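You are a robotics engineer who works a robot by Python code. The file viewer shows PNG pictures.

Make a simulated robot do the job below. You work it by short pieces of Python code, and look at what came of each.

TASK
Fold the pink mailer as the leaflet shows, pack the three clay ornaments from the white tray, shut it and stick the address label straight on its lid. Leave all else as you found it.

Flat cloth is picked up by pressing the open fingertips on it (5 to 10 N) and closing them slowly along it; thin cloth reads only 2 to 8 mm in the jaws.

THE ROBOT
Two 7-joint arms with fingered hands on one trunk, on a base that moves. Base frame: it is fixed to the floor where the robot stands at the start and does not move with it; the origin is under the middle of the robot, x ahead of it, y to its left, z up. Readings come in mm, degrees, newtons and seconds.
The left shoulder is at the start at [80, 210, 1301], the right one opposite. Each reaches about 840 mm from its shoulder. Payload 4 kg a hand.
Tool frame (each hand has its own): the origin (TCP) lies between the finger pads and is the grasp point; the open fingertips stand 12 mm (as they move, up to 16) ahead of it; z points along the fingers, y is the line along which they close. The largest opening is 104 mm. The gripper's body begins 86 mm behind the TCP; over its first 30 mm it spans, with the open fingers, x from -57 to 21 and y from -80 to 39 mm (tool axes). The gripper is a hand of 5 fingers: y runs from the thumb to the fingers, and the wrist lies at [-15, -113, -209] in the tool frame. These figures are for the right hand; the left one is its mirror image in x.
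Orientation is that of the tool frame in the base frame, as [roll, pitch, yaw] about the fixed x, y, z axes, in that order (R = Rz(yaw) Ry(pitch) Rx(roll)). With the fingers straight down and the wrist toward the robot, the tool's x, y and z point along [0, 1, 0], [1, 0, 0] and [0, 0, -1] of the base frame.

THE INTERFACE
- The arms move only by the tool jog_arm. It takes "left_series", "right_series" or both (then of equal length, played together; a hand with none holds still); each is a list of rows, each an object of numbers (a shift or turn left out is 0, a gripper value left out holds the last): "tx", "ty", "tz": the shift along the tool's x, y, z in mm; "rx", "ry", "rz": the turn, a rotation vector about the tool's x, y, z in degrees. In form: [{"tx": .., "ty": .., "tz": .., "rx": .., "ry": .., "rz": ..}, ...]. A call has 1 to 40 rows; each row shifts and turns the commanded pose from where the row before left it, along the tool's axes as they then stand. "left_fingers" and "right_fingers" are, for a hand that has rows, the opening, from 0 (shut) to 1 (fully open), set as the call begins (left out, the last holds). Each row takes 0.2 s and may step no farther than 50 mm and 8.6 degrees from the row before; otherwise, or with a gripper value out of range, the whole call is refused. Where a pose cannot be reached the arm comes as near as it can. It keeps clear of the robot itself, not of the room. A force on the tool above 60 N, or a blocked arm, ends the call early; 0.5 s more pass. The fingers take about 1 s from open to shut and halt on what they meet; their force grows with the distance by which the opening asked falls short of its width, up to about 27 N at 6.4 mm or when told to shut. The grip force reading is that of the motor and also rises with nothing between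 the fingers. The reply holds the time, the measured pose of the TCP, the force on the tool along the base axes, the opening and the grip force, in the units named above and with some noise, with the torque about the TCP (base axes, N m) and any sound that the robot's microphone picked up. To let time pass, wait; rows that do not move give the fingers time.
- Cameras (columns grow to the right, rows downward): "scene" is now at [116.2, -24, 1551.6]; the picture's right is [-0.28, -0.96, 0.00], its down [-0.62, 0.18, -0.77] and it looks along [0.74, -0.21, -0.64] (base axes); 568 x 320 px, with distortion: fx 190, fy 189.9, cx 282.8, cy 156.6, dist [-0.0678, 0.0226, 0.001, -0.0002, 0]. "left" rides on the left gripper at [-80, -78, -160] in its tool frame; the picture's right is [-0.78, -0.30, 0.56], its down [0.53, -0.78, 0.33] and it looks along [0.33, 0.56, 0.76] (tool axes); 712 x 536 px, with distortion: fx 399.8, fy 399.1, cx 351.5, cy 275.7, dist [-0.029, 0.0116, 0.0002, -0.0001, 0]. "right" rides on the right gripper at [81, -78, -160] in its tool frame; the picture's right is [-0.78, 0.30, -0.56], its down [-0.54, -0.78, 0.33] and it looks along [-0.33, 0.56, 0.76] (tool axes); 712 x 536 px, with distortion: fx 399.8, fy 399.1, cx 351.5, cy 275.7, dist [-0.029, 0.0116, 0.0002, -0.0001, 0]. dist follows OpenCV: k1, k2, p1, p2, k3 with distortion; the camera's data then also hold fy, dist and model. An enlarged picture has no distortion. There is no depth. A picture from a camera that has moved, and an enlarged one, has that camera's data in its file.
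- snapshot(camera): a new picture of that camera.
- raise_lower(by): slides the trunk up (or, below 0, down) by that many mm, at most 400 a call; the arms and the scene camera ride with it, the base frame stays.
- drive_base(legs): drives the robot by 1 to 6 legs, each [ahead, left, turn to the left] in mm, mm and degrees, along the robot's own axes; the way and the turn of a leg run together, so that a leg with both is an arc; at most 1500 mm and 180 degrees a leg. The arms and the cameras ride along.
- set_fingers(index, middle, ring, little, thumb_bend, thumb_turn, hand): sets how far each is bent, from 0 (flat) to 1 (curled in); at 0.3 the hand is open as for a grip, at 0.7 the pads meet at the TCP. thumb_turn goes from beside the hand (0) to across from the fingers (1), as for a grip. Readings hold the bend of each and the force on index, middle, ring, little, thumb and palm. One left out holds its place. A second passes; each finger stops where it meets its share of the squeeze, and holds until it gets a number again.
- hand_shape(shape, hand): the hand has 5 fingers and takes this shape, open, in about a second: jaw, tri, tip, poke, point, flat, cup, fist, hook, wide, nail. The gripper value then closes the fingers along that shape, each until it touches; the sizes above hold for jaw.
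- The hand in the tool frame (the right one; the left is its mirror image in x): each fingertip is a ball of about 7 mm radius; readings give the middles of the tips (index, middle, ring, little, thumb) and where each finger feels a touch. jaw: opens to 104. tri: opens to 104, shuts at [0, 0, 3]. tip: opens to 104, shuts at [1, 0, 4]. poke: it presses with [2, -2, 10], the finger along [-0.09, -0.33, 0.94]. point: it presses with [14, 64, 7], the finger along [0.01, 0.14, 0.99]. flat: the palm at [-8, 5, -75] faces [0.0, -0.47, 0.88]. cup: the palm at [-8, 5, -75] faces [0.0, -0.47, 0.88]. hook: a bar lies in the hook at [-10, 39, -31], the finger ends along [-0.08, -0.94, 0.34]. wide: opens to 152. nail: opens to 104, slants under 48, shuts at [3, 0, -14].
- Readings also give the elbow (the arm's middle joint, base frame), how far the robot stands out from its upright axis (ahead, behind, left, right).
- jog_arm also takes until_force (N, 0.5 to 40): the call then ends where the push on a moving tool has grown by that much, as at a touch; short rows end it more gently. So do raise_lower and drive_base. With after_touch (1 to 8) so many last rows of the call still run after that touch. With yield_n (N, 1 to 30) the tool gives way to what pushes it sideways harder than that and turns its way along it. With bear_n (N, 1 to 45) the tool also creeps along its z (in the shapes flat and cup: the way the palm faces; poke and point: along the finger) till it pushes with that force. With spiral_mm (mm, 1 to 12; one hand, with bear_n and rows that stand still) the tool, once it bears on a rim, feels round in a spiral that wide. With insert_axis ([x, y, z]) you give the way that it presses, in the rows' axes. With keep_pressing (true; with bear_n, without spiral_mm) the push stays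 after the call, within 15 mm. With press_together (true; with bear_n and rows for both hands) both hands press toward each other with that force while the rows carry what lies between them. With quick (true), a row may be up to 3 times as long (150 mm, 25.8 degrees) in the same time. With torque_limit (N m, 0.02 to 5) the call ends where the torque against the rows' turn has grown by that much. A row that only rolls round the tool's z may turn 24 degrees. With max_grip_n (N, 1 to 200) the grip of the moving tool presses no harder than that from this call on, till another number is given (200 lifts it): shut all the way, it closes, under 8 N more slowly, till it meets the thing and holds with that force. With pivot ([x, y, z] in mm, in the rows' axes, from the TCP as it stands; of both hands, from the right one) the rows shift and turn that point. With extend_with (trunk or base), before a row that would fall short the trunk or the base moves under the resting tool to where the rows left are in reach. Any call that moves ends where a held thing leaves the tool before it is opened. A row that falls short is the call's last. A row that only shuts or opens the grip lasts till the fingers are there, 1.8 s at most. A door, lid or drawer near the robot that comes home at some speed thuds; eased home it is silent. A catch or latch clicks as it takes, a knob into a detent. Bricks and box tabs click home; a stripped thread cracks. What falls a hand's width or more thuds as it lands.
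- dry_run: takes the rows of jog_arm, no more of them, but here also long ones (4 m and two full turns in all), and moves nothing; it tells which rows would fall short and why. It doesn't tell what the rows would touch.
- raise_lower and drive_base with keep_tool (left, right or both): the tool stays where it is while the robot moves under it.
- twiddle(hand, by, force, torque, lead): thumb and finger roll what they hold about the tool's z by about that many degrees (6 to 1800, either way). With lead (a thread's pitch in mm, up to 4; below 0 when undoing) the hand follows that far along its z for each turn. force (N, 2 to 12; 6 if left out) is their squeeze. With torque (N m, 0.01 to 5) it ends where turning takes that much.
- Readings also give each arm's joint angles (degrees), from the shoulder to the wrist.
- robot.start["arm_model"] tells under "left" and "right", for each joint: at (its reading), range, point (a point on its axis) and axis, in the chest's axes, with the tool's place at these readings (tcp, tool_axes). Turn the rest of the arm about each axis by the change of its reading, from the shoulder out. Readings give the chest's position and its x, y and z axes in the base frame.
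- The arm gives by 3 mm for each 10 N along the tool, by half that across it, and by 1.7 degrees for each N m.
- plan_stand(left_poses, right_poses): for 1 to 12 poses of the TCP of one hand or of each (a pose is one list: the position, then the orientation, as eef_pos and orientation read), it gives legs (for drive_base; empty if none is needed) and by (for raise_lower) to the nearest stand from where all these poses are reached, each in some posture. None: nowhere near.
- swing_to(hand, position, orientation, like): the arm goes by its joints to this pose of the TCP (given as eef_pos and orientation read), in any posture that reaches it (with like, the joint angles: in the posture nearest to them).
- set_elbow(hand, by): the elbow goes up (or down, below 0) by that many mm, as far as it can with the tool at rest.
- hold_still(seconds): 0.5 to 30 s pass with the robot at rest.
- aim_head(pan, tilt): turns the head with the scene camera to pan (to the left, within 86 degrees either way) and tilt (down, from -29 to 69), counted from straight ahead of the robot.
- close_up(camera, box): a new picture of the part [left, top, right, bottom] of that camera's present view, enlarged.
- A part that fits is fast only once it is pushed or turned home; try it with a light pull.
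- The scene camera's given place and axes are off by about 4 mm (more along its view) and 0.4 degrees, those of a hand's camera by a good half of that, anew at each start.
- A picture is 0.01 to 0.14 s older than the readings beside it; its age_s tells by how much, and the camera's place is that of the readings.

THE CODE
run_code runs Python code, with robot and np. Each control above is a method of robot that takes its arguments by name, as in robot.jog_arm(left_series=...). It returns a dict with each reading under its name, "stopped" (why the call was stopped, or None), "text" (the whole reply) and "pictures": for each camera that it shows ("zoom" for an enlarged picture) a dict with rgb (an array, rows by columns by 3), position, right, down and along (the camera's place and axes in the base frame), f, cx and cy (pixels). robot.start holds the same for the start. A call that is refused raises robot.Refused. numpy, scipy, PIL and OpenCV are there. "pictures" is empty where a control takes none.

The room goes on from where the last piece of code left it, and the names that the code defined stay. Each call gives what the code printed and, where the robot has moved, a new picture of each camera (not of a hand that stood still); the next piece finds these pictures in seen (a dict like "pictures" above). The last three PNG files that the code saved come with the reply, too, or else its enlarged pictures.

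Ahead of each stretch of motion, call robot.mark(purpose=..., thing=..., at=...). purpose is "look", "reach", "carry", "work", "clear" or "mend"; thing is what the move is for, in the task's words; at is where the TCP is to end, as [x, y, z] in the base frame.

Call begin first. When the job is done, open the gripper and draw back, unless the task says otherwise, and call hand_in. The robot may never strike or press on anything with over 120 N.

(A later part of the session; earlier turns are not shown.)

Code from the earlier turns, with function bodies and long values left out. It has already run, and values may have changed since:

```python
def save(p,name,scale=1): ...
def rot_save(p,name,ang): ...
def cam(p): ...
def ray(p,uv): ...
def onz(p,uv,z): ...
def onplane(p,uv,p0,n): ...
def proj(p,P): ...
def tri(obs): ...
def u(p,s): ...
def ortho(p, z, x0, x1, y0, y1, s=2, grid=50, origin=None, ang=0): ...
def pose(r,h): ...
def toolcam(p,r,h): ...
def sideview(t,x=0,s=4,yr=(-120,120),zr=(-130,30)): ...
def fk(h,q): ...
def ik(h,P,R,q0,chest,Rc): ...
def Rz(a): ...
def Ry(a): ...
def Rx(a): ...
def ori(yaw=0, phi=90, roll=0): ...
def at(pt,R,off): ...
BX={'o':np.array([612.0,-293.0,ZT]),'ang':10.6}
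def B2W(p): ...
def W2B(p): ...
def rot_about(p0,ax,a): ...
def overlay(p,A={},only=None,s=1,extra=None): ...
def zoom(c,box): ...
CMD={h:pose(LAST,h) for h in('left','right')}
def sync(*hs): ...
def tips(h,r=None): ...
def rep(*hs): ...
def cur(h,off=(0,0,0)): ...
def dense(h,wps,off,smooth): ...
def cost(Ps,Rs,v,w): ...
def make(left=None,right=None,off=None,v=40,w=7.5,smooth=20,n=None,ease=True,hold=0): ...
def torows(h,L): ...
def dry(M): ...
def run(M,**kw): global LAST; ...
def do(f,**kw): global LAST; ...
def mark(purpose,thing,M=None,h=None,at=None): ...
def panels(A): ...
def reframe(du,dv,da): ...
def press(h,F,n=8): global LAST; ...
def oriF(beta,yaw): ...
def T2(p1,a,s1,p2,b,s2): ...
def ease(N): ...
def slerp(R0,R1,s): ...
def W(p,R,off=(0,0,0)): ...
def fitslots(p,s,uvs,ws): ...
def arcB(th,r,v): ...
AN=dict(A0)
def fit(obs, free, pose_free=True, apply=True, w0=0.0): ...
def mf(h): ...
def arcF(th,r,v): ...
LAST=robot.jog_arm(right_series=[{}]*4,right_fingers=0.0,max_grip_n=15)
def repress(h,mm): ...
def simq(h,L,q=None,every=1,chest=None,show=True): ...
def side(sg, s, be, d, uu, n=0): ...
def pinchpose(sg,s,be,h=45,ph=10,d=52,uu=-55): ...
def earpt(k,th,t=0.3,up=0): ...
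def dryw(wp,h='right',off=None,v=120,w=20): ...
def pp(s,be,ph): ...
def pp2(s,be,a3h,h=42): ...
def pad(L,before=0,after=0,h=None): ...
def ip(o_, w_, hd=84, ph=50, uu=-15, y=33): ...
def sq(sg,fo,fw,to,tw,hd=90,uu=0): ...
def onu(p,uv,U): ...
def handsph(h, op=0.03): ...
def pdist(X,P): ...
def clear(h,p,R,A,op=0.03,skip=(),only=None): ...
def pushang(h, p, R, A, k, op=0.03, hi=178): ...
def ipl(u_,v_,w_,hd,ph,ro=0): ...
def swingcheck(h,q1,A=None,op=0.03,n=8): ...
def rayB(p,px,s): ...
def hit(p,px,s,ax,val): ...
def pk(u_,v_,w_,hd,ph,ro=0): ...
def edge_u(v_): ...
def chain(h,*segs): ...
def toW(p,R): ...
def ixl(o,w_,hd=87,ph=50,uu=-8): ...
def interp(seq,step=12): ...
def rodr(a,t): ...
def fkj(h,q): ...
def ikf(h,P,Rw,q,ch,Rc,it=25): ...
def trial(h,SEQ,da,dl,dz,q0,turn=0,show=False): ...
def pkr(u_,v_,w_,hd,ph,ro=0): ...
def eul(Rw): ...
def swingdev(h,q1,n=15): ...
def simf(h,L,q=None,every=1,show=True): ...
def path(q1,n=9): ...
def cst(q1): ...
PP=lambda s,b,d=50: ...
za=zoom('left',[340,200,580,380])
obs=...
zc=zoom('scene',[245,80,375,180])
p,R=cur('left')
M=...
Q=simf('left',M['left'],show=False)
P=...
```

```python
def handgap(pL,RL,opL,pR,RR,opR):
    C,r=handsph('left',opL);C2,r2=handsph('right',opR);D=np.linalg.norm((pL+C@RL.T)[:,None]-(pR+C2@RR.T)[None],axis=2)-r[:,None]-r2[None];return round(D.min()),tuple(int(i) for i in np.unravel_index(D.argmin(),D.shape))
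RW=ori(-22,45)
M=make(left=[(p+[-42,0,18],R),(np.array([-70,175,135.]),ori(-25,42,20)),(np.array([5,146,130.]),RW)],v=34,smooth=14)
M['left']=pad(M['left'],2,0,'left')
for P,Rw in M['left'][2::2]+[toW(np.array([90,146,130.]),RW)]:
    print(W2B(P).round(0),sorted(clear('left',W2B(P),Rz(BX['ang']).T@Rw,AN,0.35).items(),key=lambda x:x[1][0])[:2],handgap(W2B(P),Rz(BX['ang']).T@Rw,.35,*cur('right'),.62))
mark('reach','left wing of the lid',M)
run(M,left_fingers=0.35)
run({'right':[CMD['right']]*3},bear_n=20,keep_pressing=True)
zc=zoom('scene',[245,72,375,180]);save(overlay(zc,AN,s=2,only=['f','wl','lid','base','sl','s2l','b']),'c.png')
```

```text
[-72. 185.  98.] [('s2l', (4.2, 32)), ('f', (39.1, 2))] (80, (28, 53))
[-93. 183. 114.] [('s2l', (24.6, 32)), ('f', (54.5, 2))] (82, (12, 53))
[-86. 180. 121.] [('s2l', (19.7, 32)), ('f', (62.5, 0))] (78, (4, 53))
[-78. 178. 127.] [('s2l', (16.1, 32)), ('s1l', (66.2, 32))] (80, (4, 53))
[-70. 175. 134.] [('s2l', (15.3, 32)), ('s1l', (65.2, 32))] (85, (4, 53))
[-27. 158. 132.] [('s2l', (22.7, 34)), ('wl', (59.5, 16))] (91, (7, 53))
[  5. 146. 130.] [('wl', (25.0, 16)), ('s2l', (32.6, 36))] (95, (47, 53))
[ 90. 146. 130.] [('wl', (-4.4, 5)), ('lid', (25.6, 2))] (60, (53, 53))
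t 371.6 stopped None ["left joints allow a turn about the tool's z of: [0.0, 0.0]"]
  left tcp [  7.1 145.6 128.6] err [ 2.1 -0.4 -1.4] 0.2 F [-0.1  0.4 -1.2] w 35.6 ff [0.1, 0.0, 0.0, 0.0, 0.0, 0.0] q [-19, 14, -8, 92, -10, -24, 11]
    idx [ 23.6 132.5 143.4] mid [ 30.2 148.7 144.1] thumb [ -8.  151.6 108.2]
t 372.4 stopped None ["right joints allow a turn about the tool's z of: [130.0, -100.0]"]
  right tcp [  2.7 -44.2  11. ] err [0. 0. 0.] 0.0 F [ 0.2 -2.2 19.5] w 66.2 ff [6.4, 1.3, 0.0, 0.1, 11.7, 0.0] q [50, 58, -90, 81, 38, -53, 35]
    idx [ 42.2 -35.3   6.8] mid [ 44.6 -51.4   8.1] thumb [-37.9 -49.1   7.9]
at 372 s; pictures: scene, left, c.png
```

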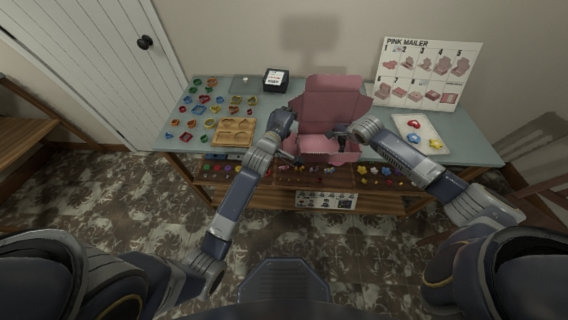

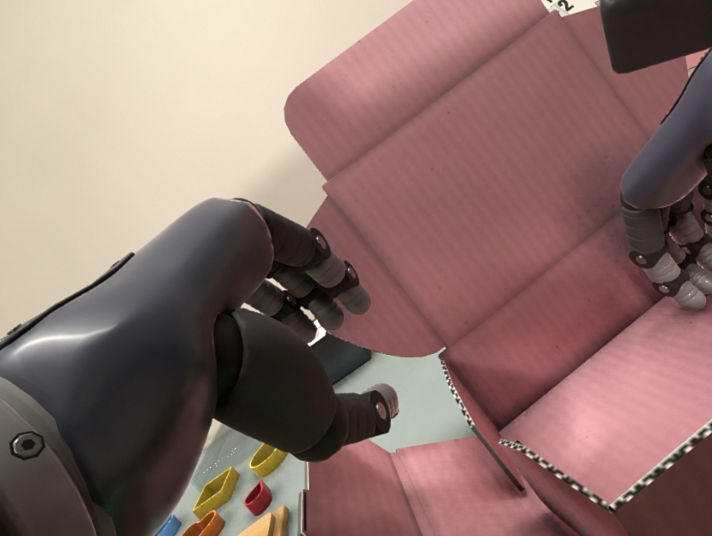

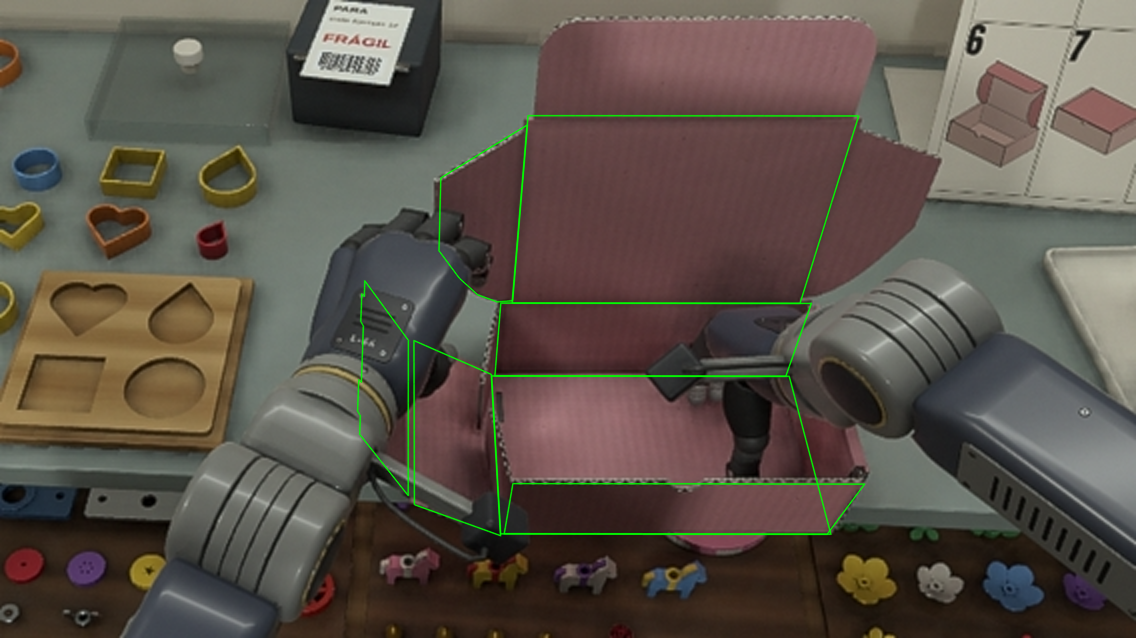

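```python
L=chain('left',([(np.array([88,143,130.]),RW)],dict(v=16,smooth=0,hold=2)),([(np.array([15,165,160.]),ori(-35,50))],dict(v=32,smooth=0)))
M={'left':L};simf('left',L,every=3)
mark('work','left wing of the lid, back out of the way',at=B2W([88,143,130]))
run(M);rep('right')
zc=zoom('scene',[245,66,375,174]);save(overlay(zc,AN,s=2,only=['f','wl','lid','base','sl','s2l','b']),'c.png')
```

```text
0 [ 13. 146. 130.] [-18, 15, -8, 90, -8, -24, 10] e 0.3 elbow [-448.  370.   98.]
3 [ 56. 144. 130.] [-15, 23, -9, 81, -3, -22, 6] e 0.0 elbow [-411.  363.  108.]
6 [ 88. 143. 130.] [-13, 28, -11, 73, 0, -19, 5] e 0.1 elbow [-383.  360.  119.]
9 [ 74. 147. 136.] [-8, 27, -16, 78, 9, -23, -1] e 0.0 elbow [-387.  375.  117.]
12 [ 15. 165. 160.] [8, 24, -27, 92, 32, -38, -19] e 0.0 elbow [-404.  409.  111.]
t 375.9 stopped None ["left joints allow a turn about the tool's z of: [190.0, -220.0]"]
  left tcp [ 17.3 164.8 158.7] err [ 2.3 -0.2 -1.3] 0.3 F [0.3 0.7 0.2] w 36.9 ff [0.1, 0.0, 0.1, 0.1, 0.0, 0.1] q [6, 23, -26, 93, 32, -38, -20]
    idx [ 31.6 147.4 173.1] mid [ 41.4 162.  172.4] thumb [  2.5 175.  139.8]
t 375.9 stopped None ["left joints allow a turn about the tool's z of: [190.0, -220.0]"]
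  right tcp [  3.1 -43.9  11.3] err [0.4 0.3 0.3] 0.4 F [ 2.5 -1.6 20.5] w 66.8 ff [4.2, 2.2, 0.1, 0.0, 13.5, 0.0] q [50, 58, -90, 81, 38, -53, 35]
    idx [ 44.9 -35.8   7.6] mid [ 45.4 -51.6   8.4] thumb [-36.2 -48.    7.9]
at 376 s; pictures: scene, left, c.png
```

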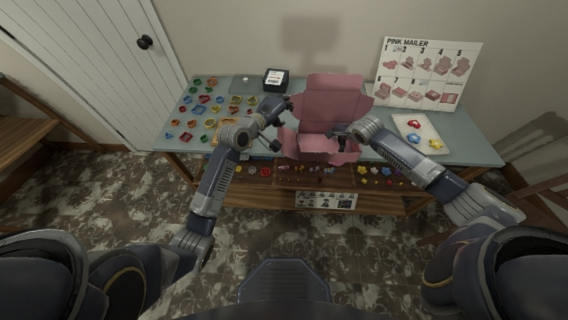

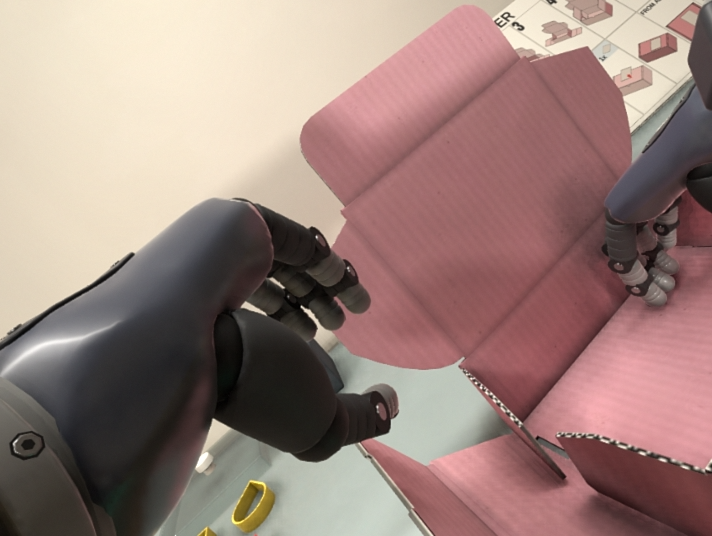

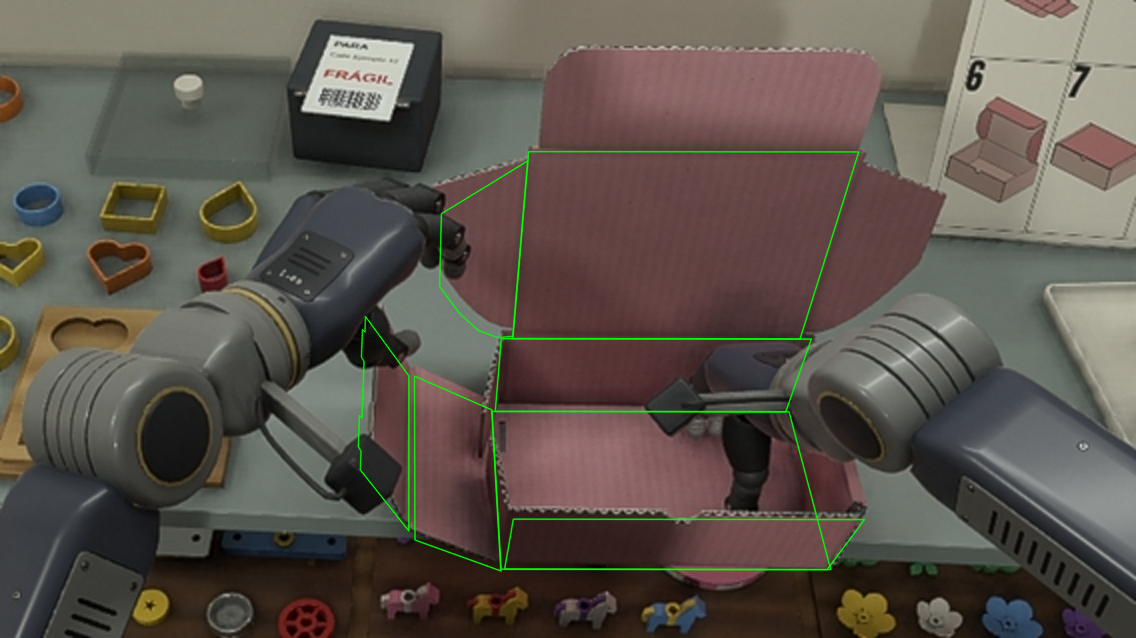

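```python
pl=seen['left']
AN['wl']=0
obs=[(zc,2,'lid',2,(529,149)),(zc,2,'lid',3,(863,151)),(zc,2,'f',2,(505,510)),(zc,2,'f',3,(862,513)),(zc,2,'sr',0,(830,568)),(zc,2,'sl',0,(495,568)),(zc,2,'sl',1,(410,536)),(zc,2,'b',2,(498,334)),
(pl,1,'b',2,(461,365)),(pl,1,'bl',1,(564,479)),(pl,1,'fl',3,(558,436)),(pl,1,'sl',2,(430,463)),(pl,1,'s2l',10,(364,440)),(pl,1,'wl',2,(405,369)),(pl,1,'lid',2,(343,212))]
fit(obs,['f','b','lid','bl','fl','sl','s2l','wl'])
save(overlay(pl,AN,s=1.6),'b.png');P=panels(AN);print(P['s2l'].round(0)[[0,1,3,10]],P['wl'].round(0))
```

```text
pose [ 2.   0.6 -0.6] {'f': 86.4, 'b': 81.4, 'lid': 2.4, 'bl': 77.4, 'fl': 82.2, 'sl': 27.7, 's2l': 32.6, 'wl': -23.2} res [1.3 2.  3.2 0.9 1.6 2.5 2.1 2.2 4.1 1.3 0.6 5.7 9.1 9.8 3.5]
[[-69. 178.  38.]
 [-66. 194. 103.]
 [-50. 195. 106.]
 [ 66. 194. 103.]] [[ 82. 102.  72.]
 [ 87. 113.  74.]
 [ 95. 128.  85.]
 [102. 142. 102.]
 [112. 157. 128.]
 [117. 157. 179.]
 [ 96. 102. 202.]]
at 376 s; pictures: b.png
```

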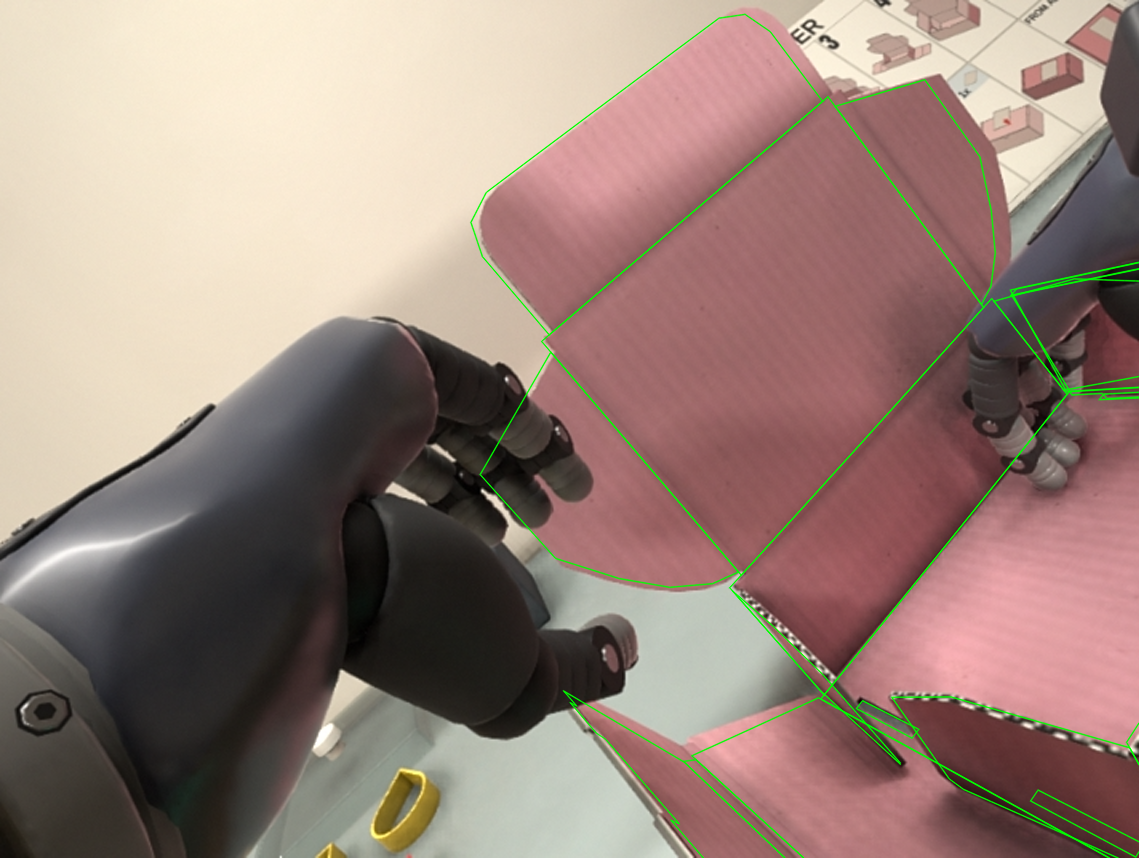

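```python
AN.update(wl=-12,s1l=24,s2l=24)
L=chain('left',([(np.array([3,235,155.]),ori(-65,50)),ixl(116,118,84),ixl(110,98,84),ixl(96,93,84)],dict(v=36,smooth=14)),
 ([ixl(62,104,84),ixl(24,115,86),ixl(-8,115,88)],dict(v=17,smooth=10)))
M={'left':L};Q=simf('left',L,show=False)
for (P,Rw),q in zip(L,Q):
    print(W2B(P).round(0),q.round().astype(int).tolist(),sorted(clear('left',W2B(P),Rz(BX['ang']).T@Rw,AN,0.5).items(),key=lambda x:x[1][0])[:2],handgap(W2B(P),Rz(BX['ang']).T@Rw,.5,*cur('right'),.62))
```

```text
[ 10. 174. 159.] [11, 24, -27, 91, 43, -41, -29] [('s2l', (23.7, 32)), ('wl', (54.3, 16))] (137, (2, 53))
[  8. 190. 158.] [17, 27, -29, 88, 59, -47, -43] [('s2l', (24.9, 32)), ('wl', (60.1, 16))] (144, (2, 53))
[  6. 206. 157.] [21, 30, -28, 83, 71, -54, -53] [('s2l', (34.7, 32)), ('wl', (67.8, 16))] (153, (2, 53))
[  4. 223. 156.] [23, 34, -28, 77, 80, -62, -62] [('s2l', (48.7, 32)), ('wl', (77.0, 16))] (163, (2, 53))
[  2. 236. 148.] [24, 38, -27, 69, 87, -70, -70] [('s2l', (55.7, 8)), ('wl', (85.2, 16))] (172, (2, 53))
[ -1. 245. 129.] [23, 42, -27, 59, 92, -77, -79] [('s2l', (41.3, 8)), ('wl', (89.2, 24))] (177, (2, 53))
[ -4. 253. 108.] [21, 47, -27, 47, 96, -84, -88] [('s2l', (30.3, 0)), ('table', (76.1, 32))] (185, (2, 53))
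[ -5. 247.  81.] [19, 49, -27, 38, 97, -86, -95] [('s2l', (18.1, 0)), ('table', (49.7, 32))] (186, (2, 53))
[ -5. 236.  74.] [17, 48, -27, 38, 97, -85, -96] [('s2l', (7.3, 1)), ('table', (42.8, 32))] (178, (2, 53))
[ -5. 228.  77.] [17, 48, -27, 39, 97, -84, -95] [('s2l', (-1.3, 1)), ('table', (45.5, 32))] (170, (2, 53))
[ -5. 213.  82.] [16, 48, -27, 40, 97, -82, -93] [('s2l', (-4.3, 16)), ('table', (50.4, 32))] (156, (2, 53))
[ -5. 198.  87.] [14, 48, -27, 41, 97, -81, -92] [('s2l', (9.9, 24)), ('s1l', (42.2, 32))] (142, (2, 53))
[ -4. 183.  91.] [12, 48, -27, 41, 98, -80, -91] [('s2l', (12.9, 32)), ('s1l', (32.5, 32))] (128, (2, 53))
[ -4. 167.  95.] [10, 49, -27, 41, 98, -79, -91] [('s2l', (-2.9, 32)), ('s1l', (27.1, 32))] (114, (2, 53))
[ -4. 152.  96.] [8, 50, -28, 39, 98, -78, -91] [('s2l', (-7.6, 33)), ('s1l', (25.5, 32))] (102, (2, 53))
[ -3. 138.  96.] [6, 51, -27, 37, 99, -78, -92] [('s2l', (-8.2, 35)), ('s1l', (28.6, 32))] (93, (4, 53))
[ -3. 132.  96.] [5, 51, -27, 36, 99, -77, -92] [('s2l', (-9.7, 35)), ('bl', (29.6, 32))] (88, (4, 53))
at 376 s; pictures: none, as the robot has not moved
```

```python
mark('work','left side wall of the mailer',M)
run(M,left_fingers=0.5);rep('right')
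AN.update(sl=80,s1l=16,s2l=16)
zc=zoom('scene',[255,95,365,172]);save(zc,'c.png',2)
pr=robot.snapshot(camera='right')['pictures']['right'];save(pr,'b.png',1)
```

```text
t 379.6 stopped None ["left joints allow a turn about the tool's z of: [20.0, -210.0]"]
  left tcp [  0.1 132.4  95.5] err [ 3.1  0.6 -1. ] 0.3 F [-0.6  0.4  0.3] w 52.3 ff [0.8, 0.1, 0.0, 0.0, 0.0, 0.0] q [4, 51, -23, 37, 95, -78, -92]
    idx [ -4.8 103.7 113.3] mid [ 12.6 104.8 112.9] thumb [ -0.6 156.6  72. ]
t 379.6 stopped None ["left joints allow a turn about the tool's z of: [20.0, -210.0]"]
  right tcp [  1.6 -44.4  11.3] err [0.4 0.3 0.3] 0.3 F [ 2.6 -2.4 20. ] w 66.8 ff [3.8, 2.1, 0.0, 0.0, 13.6, 0.0] q [50, 58, -90, 81, 38, -53, 35]
    idx [ 42.4 -35.6   7.5] mid [ 44.  -51.8   8.4] thumb [-37.6 -49.    7.9]
at 380 s; pictures: scene, left, c.png, b.png
```

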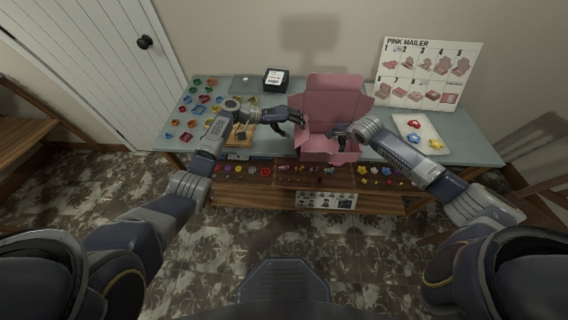

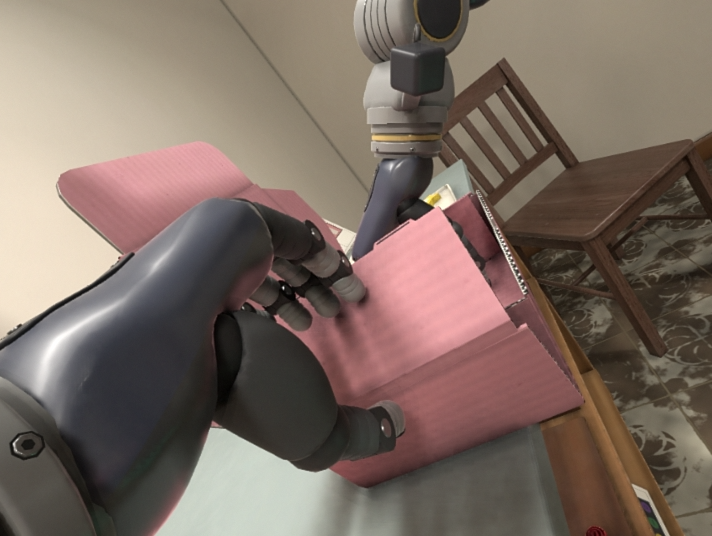

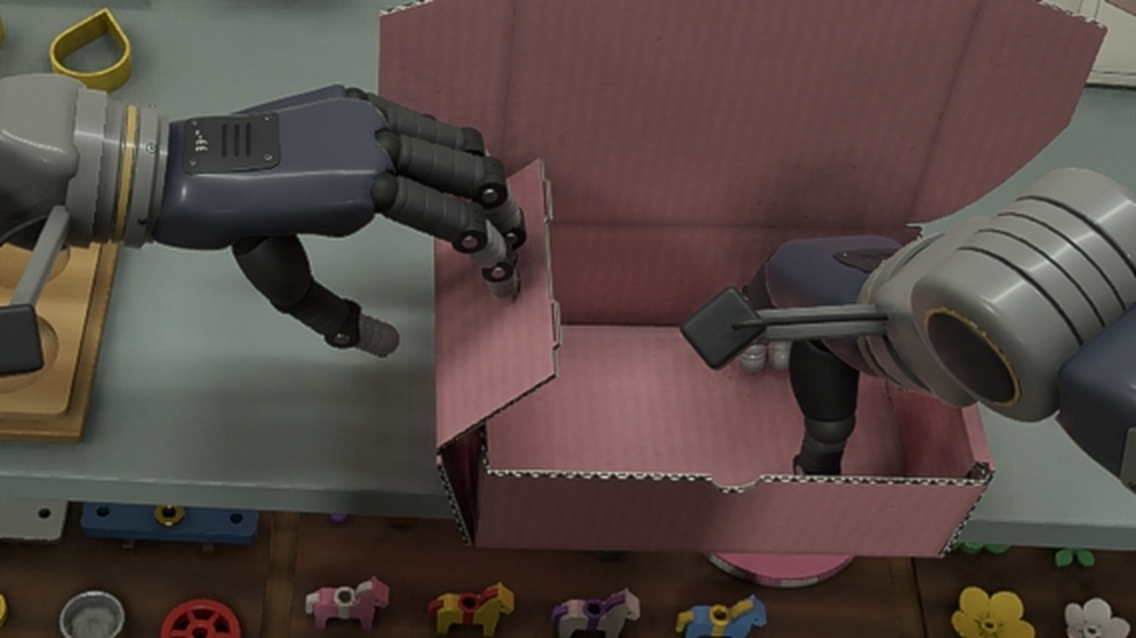

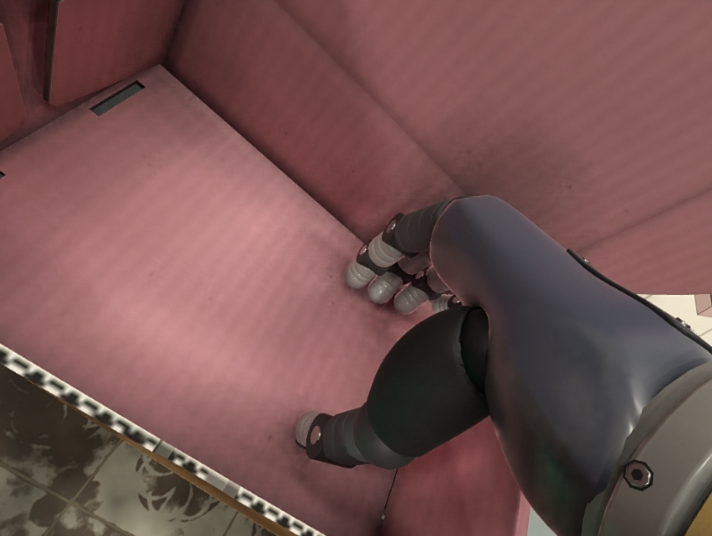

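```python
pl=seen['left']
AN.update(sl=75,s1l=27,s2l=27,b=83,f=85)
obs=[(zc,2,'f',2,(488,473)),(zc,2,'f',3,(985,481)),(zc,2,'sr',0,(944,554)),(zc,2,'sl',0,(472,545)),(zc,2,'sl',1,(439,454)),(zc,2,'b',3,(920,228)),(zc,2,'s2l',1,(554,376)),(zc,2,'s2l',10,(541,160)),
(pl,1,'sl',0,(583,405)),(pl,1,'sl',1,(526,324)),(pl,1,'sl',3,(365,488)),(pl,1,'s2l',1,(440,208)),(pl,1,'f',2,(527,293)),(pr,1,'bl',2,(50,100)),(pr,1,'slotl1',0,(97,114)),(pr,1,'slotl1',3,(144,88)),(pr,1,'slotl1',2,(138,81))]
fit(obs,['f','b','bl','sl','s2l'])
print(BX,AN);rep()
save(overlay(zc,AN,s=2,only=['f','base','sl','s2l','b']),'c.png');save(overlay(pr,AN,s=1.5,only=['bl','fl','base','slotl1','b','f']),'b.png')
```

```text
pose [ 3.   0.6 -0.5] {'f': 83.0, 'b': 84.7, 'bl': 87.7, 'sl': 73.3, 's2l': 34.8} res [1.  1.2 3.5 1.6 4.9 2.3 1.4 0.6 4.7 2.  3.3 2.4 3.  0.7 1.8 1.3 0.4]
{'o': array([ 521.8, -306.6,  823. ]), 'ang': np.float64(12.064814692064564)} {'f': np.float64(82.99155416379716), 'b': np.float64(84.73583824337699), 'lid': np.float64(2.3987628997857597), 'tuck': 0, 'fl': np.float64(82.19514775036085), 'fr': 90, 'bl': np.float64(87.66272080625765), 'br': 90, 'wl': -12, 'wr': np.float64(-0.13239408970767924), 'sl': np.float64(73.31469981396523), 'sr': np.float64(89.26871633630584), 's1l': 27, 's1r': 90, 's2l': np.float64(34.75476107565617), 's2r': 90}
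t 379.6 stopped None ["left joints allow a turn about the tool's z of: [20.0, -210.0]"]
  left tcp [ -4.1 131.8  95.5] err [ 3.1  0.6 -1. ] 0.3 F [-0.6  0.4  0.3] w 52.3 ff [0.8, 0.1, 0.0, 0.0, 0.0, 0.0] q [4, 51, -23, 37, 95, -78, -92]
    idx [ -8.8 103.  113.3] mid [  8.6 104.3 112.9] thumb [ -5.1 156.   72. ]
  right tcp [ -1.  -45.   11.3] err [0.4 0.3 0.3] 0.3 F [ 2.7 -2.4 20. ] w 66.8 ff [3.8, 2.1, 0.0, 0.0, 13.6, 0.0] q [50, 58, -90, 81, 38, -53, 35]
    idx [ 39.7 -35.8   7.5] mid [ 41.4 -52.    8.4] thumb [-40.2 -49.9   7.9]
at 380 s; pictures: c.png, b.png
```

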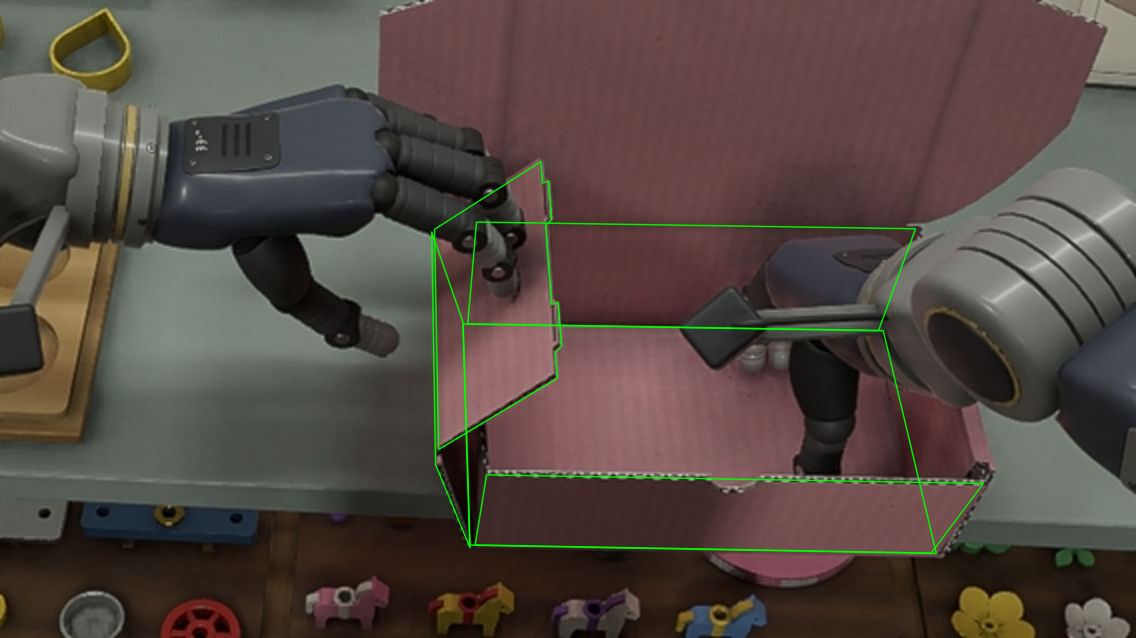

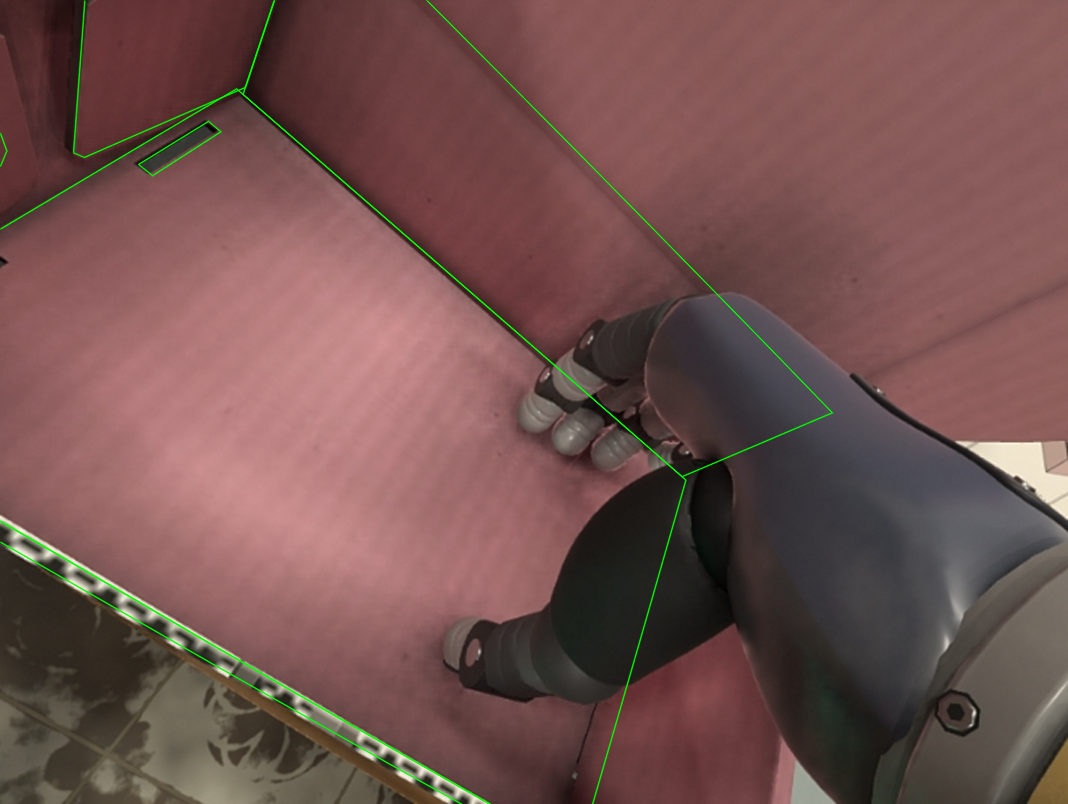

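```python
M=make(left=[sq(1,-30,103,22,62,88,-4),sq(1,-46,90,14,59,90,-4),sq(1,-47,72,13,43,90,-4),sq(1,-46,57,13,27,90,-4)],v=11,smooth=6,hold=1)
mark('work','left inner panel of the mailer',M)
run(M);print(LAST['left_touch'])
zc=zoom('scene',[262,112,342,172]);save(zc,'c.png',2)
pr=robot.snapshot(camera='right')['pictures']['right'];save(pr,'b.png',1)
```

```text
t 381.7 stopped None ["left joints allow a turn about the tool's z of: [10.0, -180.0]"]
  left tcp [-0.7 96.6 44.9] err [ 3.3 -0.5 -0. ] 0.3 F [-0.5  0.2  1.8] w 52.0 ff [0.3, 1.5, 0.0, 0.1, 0.0, 0.1] q [-4, 56, -27, 26, 88, -73, -93]
    idx [-6.7 64.9 56. ] mid [10.8 65.4 55.6] thumb [ -0.6 125.4  27.4]
[None, [10.8, 27.5, 6.8], None, None, None]
at 382 s; pictures: scene, left, c.png, b.png
```

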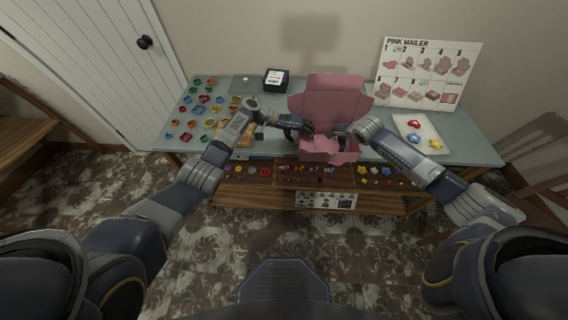

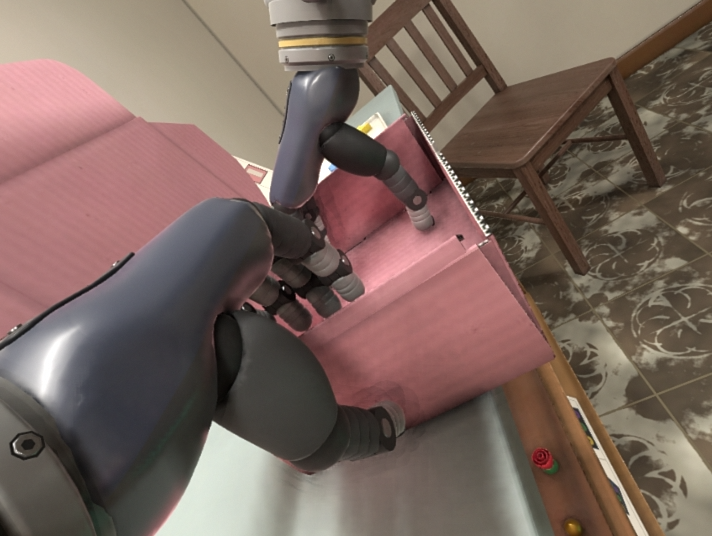

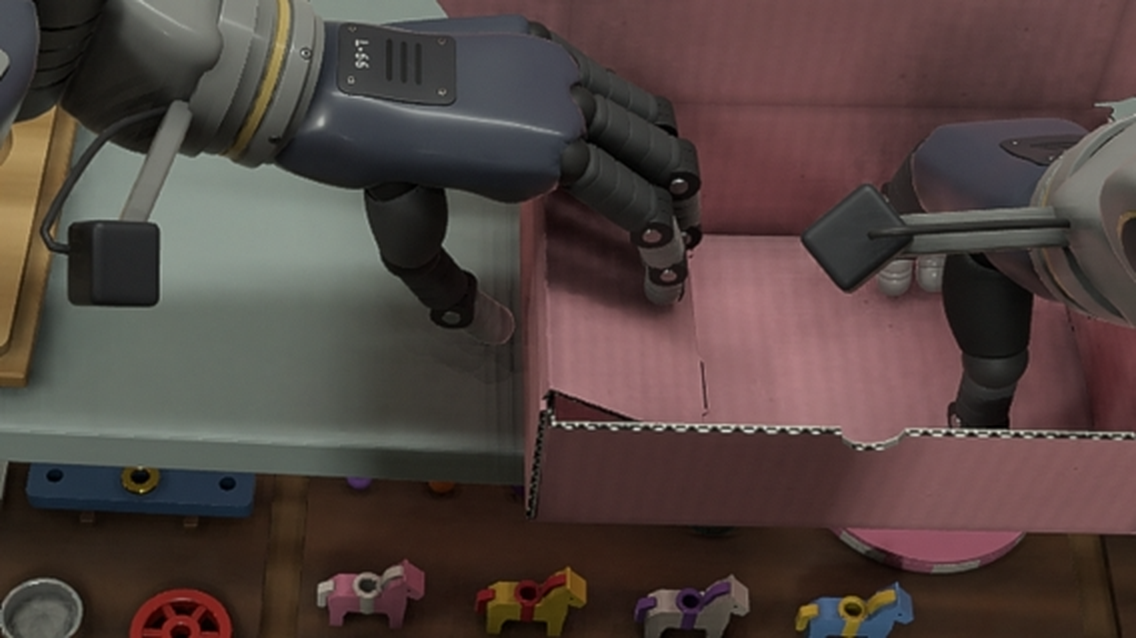

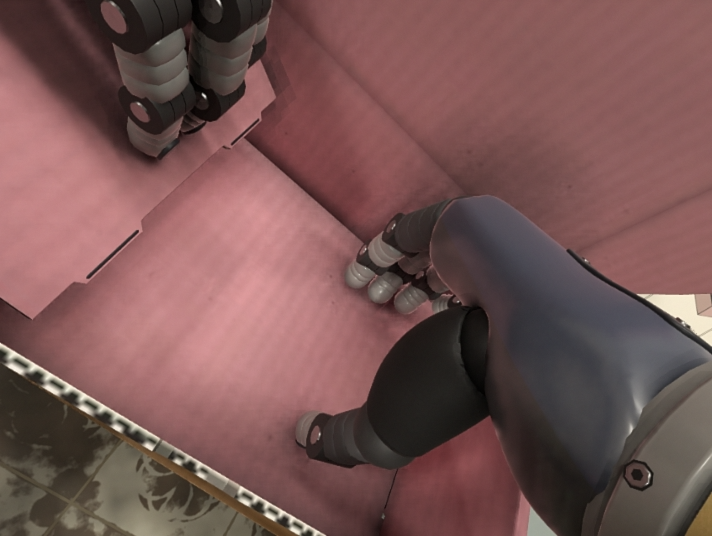

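```python
M=make(left=[sq(1,-35,43,14,28,90,-4)],n=3,smooth=0);run(M,left_fingers=0.35)
M=make(left=[sq(1,-23,31,12.5,27,90,-4)],n=3,smooth=0);run(M,left_fingers=0.2)
print(LAST['left_touch'])
zc=zoom('scene',[272,122,332,167]);save(zc,'c.png',2)
pr=robot.snapshot(camera='right')['pictures']['right'];save(pr,'b.png',1)
```

```text
t 382.8 stopped None ["left joints allow a turn about the tool's z of: [10.0, -170.0]"]
  left tcp [ -2.2 100.6  38.3] err [ 1.8 -1.9 -0.4] 0.2 F [ 0.7 -2.7  1.6] w 43.9 ff [1.5, 1.2, 0.4, 0.0, 0.2, 0.0] q [-3, 58, -35, 30, 83, -71, -84]
    idx [-8.3 69.3 44.2] mid [ 8.7 70.4 43. ] thumb [ -3.3 122.4  29.7]
t 384.3 stopped stopped in row 3 (left hand): the held thing left the tool; the commanded pose is now the measured one ["left joints allow a turn about the tool's z of: [10.0, -160.0]", 'stopped in row 3 (left hand): the held thing left the tool; the commanded pose is now the measured one']
  left tcp [ -1.5 105.9  31.9] err [0. 0. 0.] 0.0 F [-0.6 -1.8  1.3] w 29.3 ff [3.2, 2.1, 0.1, 0.1, 4.2, 0.0] q [-5, 61, -39, 31, 77, -71, -77]
    idx [-7.6 81.7 31.1] mid [ 9.9 80.7 31.2] thumb [ -1.1 119.6  28.7]
[[-5.3, 17.7, 5.6], [10.7, 18.4, 6.0], None, None, [-0.7, -8.9, 2.7]]
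at 386 s; pictures: scene, left, c.png, b.png
```

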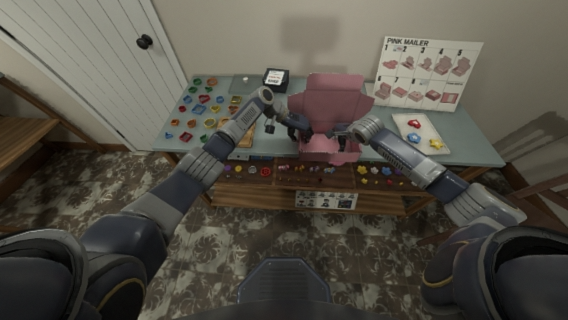

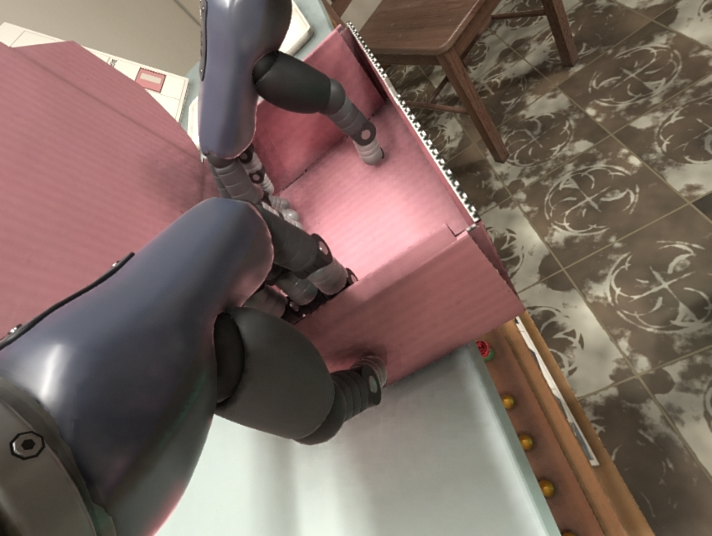

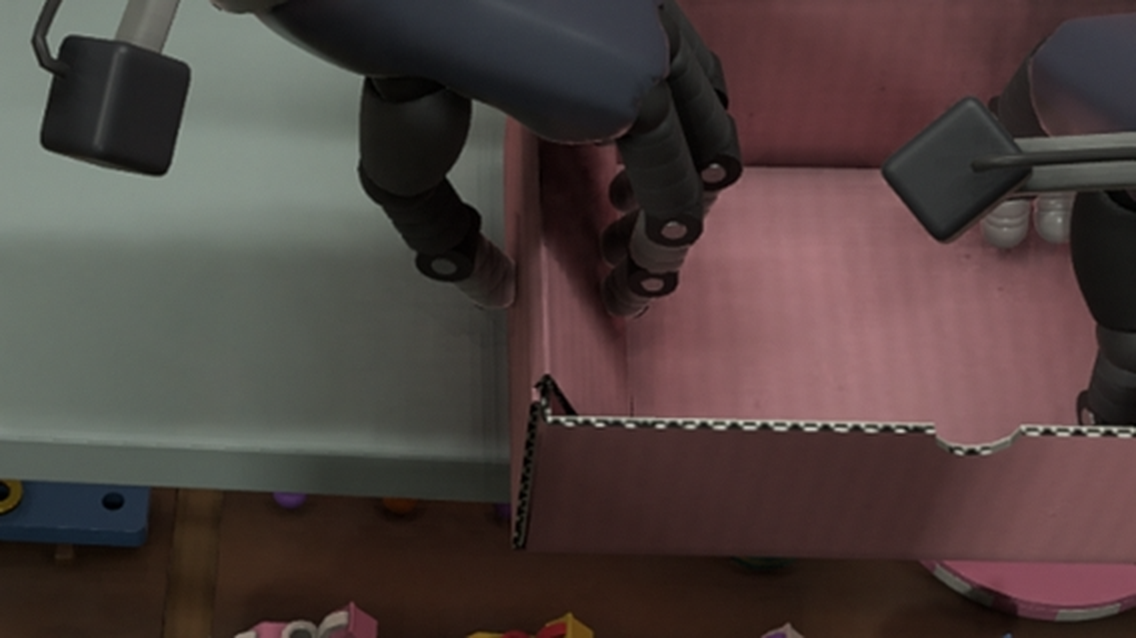

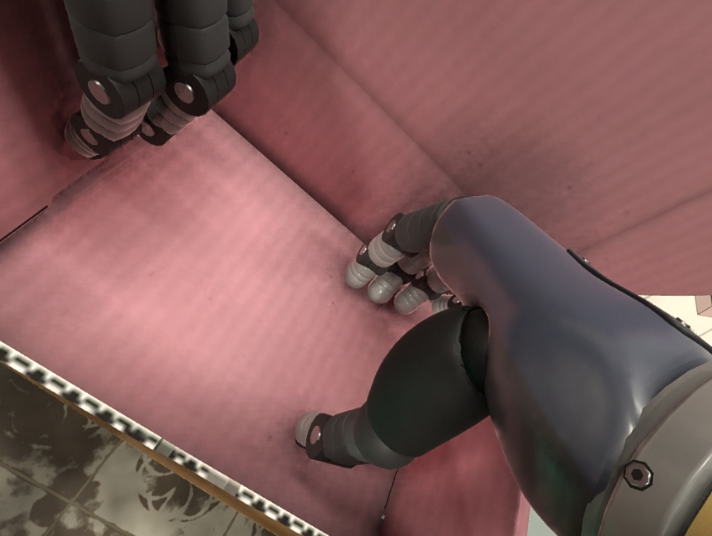

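```python
sync('right');rep('right')
z3=zoom('left',[425,200,505,260]);save(z3,'c.png',1.4)
z5=zoom('scene',[288,146,304,164]);save(z5,'b.png',2.2)
```

```text
t 384.3 stopped stopped in row 3 (left hand): the held thing left the tool; the commanded pose is now the measured one ["left joints allow a turn about the tool's z of: [10.0, -160.0]", 'stopped in row 3 (left hand): the held thing left the tool; the commanded pose is now the measured one']
  right tcp [ -1.1 -45.   11.3] err [0. 0. 0.] 0.0 F [ 2.6 -1.9 19.9] w 66.7 ff [3.6, 1.8, 0.0, 0.0, 14.1, 0.0] q [50, 59, -90, 81, 39, -53, 35]
    idx [ 39.9 -36.1   7.2] mid [ 41.3 -51.9   8.4] thumb [-40.3 -50.    7.9]
at 386 s; pictures: c.png, b.png
```

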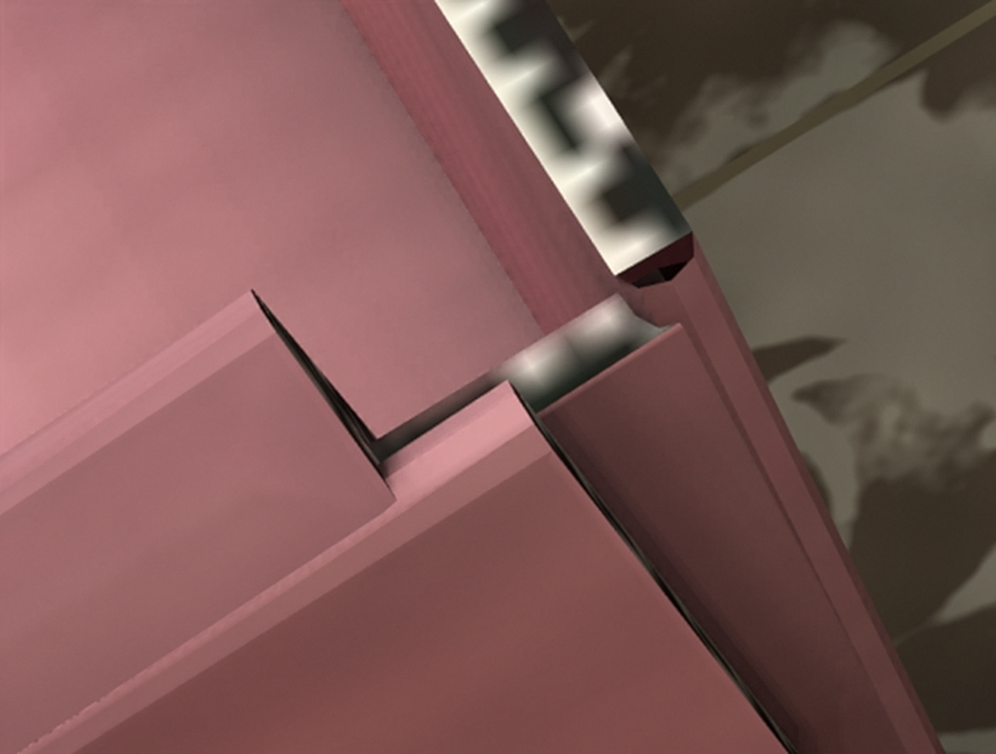

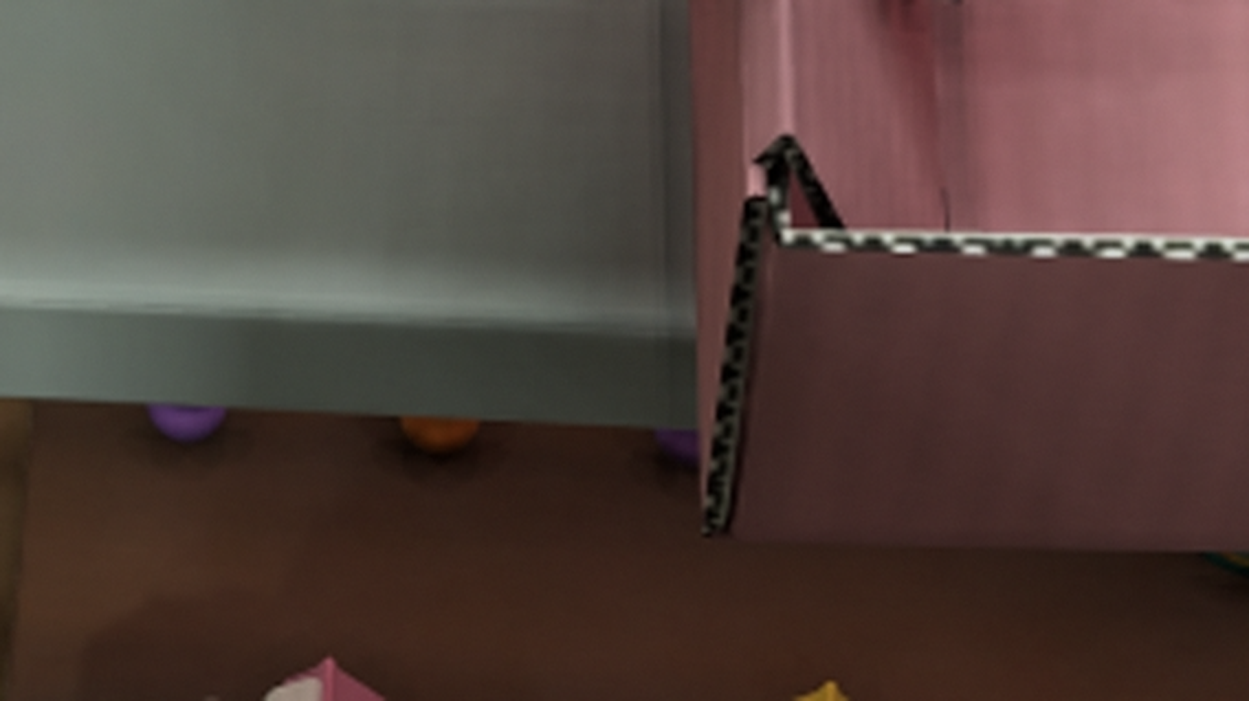

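```python
M=make(left=[(np.array([-3,109.3,29.]),ori(-90,87))],n=3,smooth=0,hold=1);run(M,left_fingers=0.06)
print(LAST['left_touch']);rep('right')
zc=zoom('scene',[272,122,332,167]);save(zc,'c.png',2)
pr=robot.snapshot(camera='right')['pictures']['right'];save(pr,'b.png',1)
```

```text
t 386.6 stopped None ["left joints allow a turn about the tool's z of: [10.0, -160.0]"]
  left tcp [ -1.8 109.7  31.2] err [1.2 0.4 2.2] 0.6 F [2.2 2.2 1.1] w 19.3 ff [10.1, 5.2, 1.6, 1.1, 21.3, 0.0] q [-6, 62, -41, 31, 74, -72, -74]
    idx [-8.3 92.6 29.8] mid [ 9.2 91.4 29.4] thumb [ -2.8 118.2  30.5]
[[-6.6, 12.9, 3.7], [10.8, 12.9, 4.7], [28.0, 12.8, 1.0], [42.8, 10.5, -12.0], [-0.6, -4.4, 0.3]]
t 386.6 stopped None ["left joints allow a turn about the tool's z of: [10.0, -160.0]"]
  right tcp [ -1.1 -44.9  11.3] err [0.  0.1 0. ] 0.0 F [ 1.6 -1.4 20.3] w 66.6 ff [4.5, 2.1, 0.0, 0.0, 13.2, 0.1] q [50, 59, -90, 81, 38, -53, 35]
    idx [ 38.6 -35.7   7.3] mid [ 40.9 -52.1   8.8] thumb [-41.6 -50.8   7.9]
at 387 s; pictures: scene, left, c.png, b.png
```

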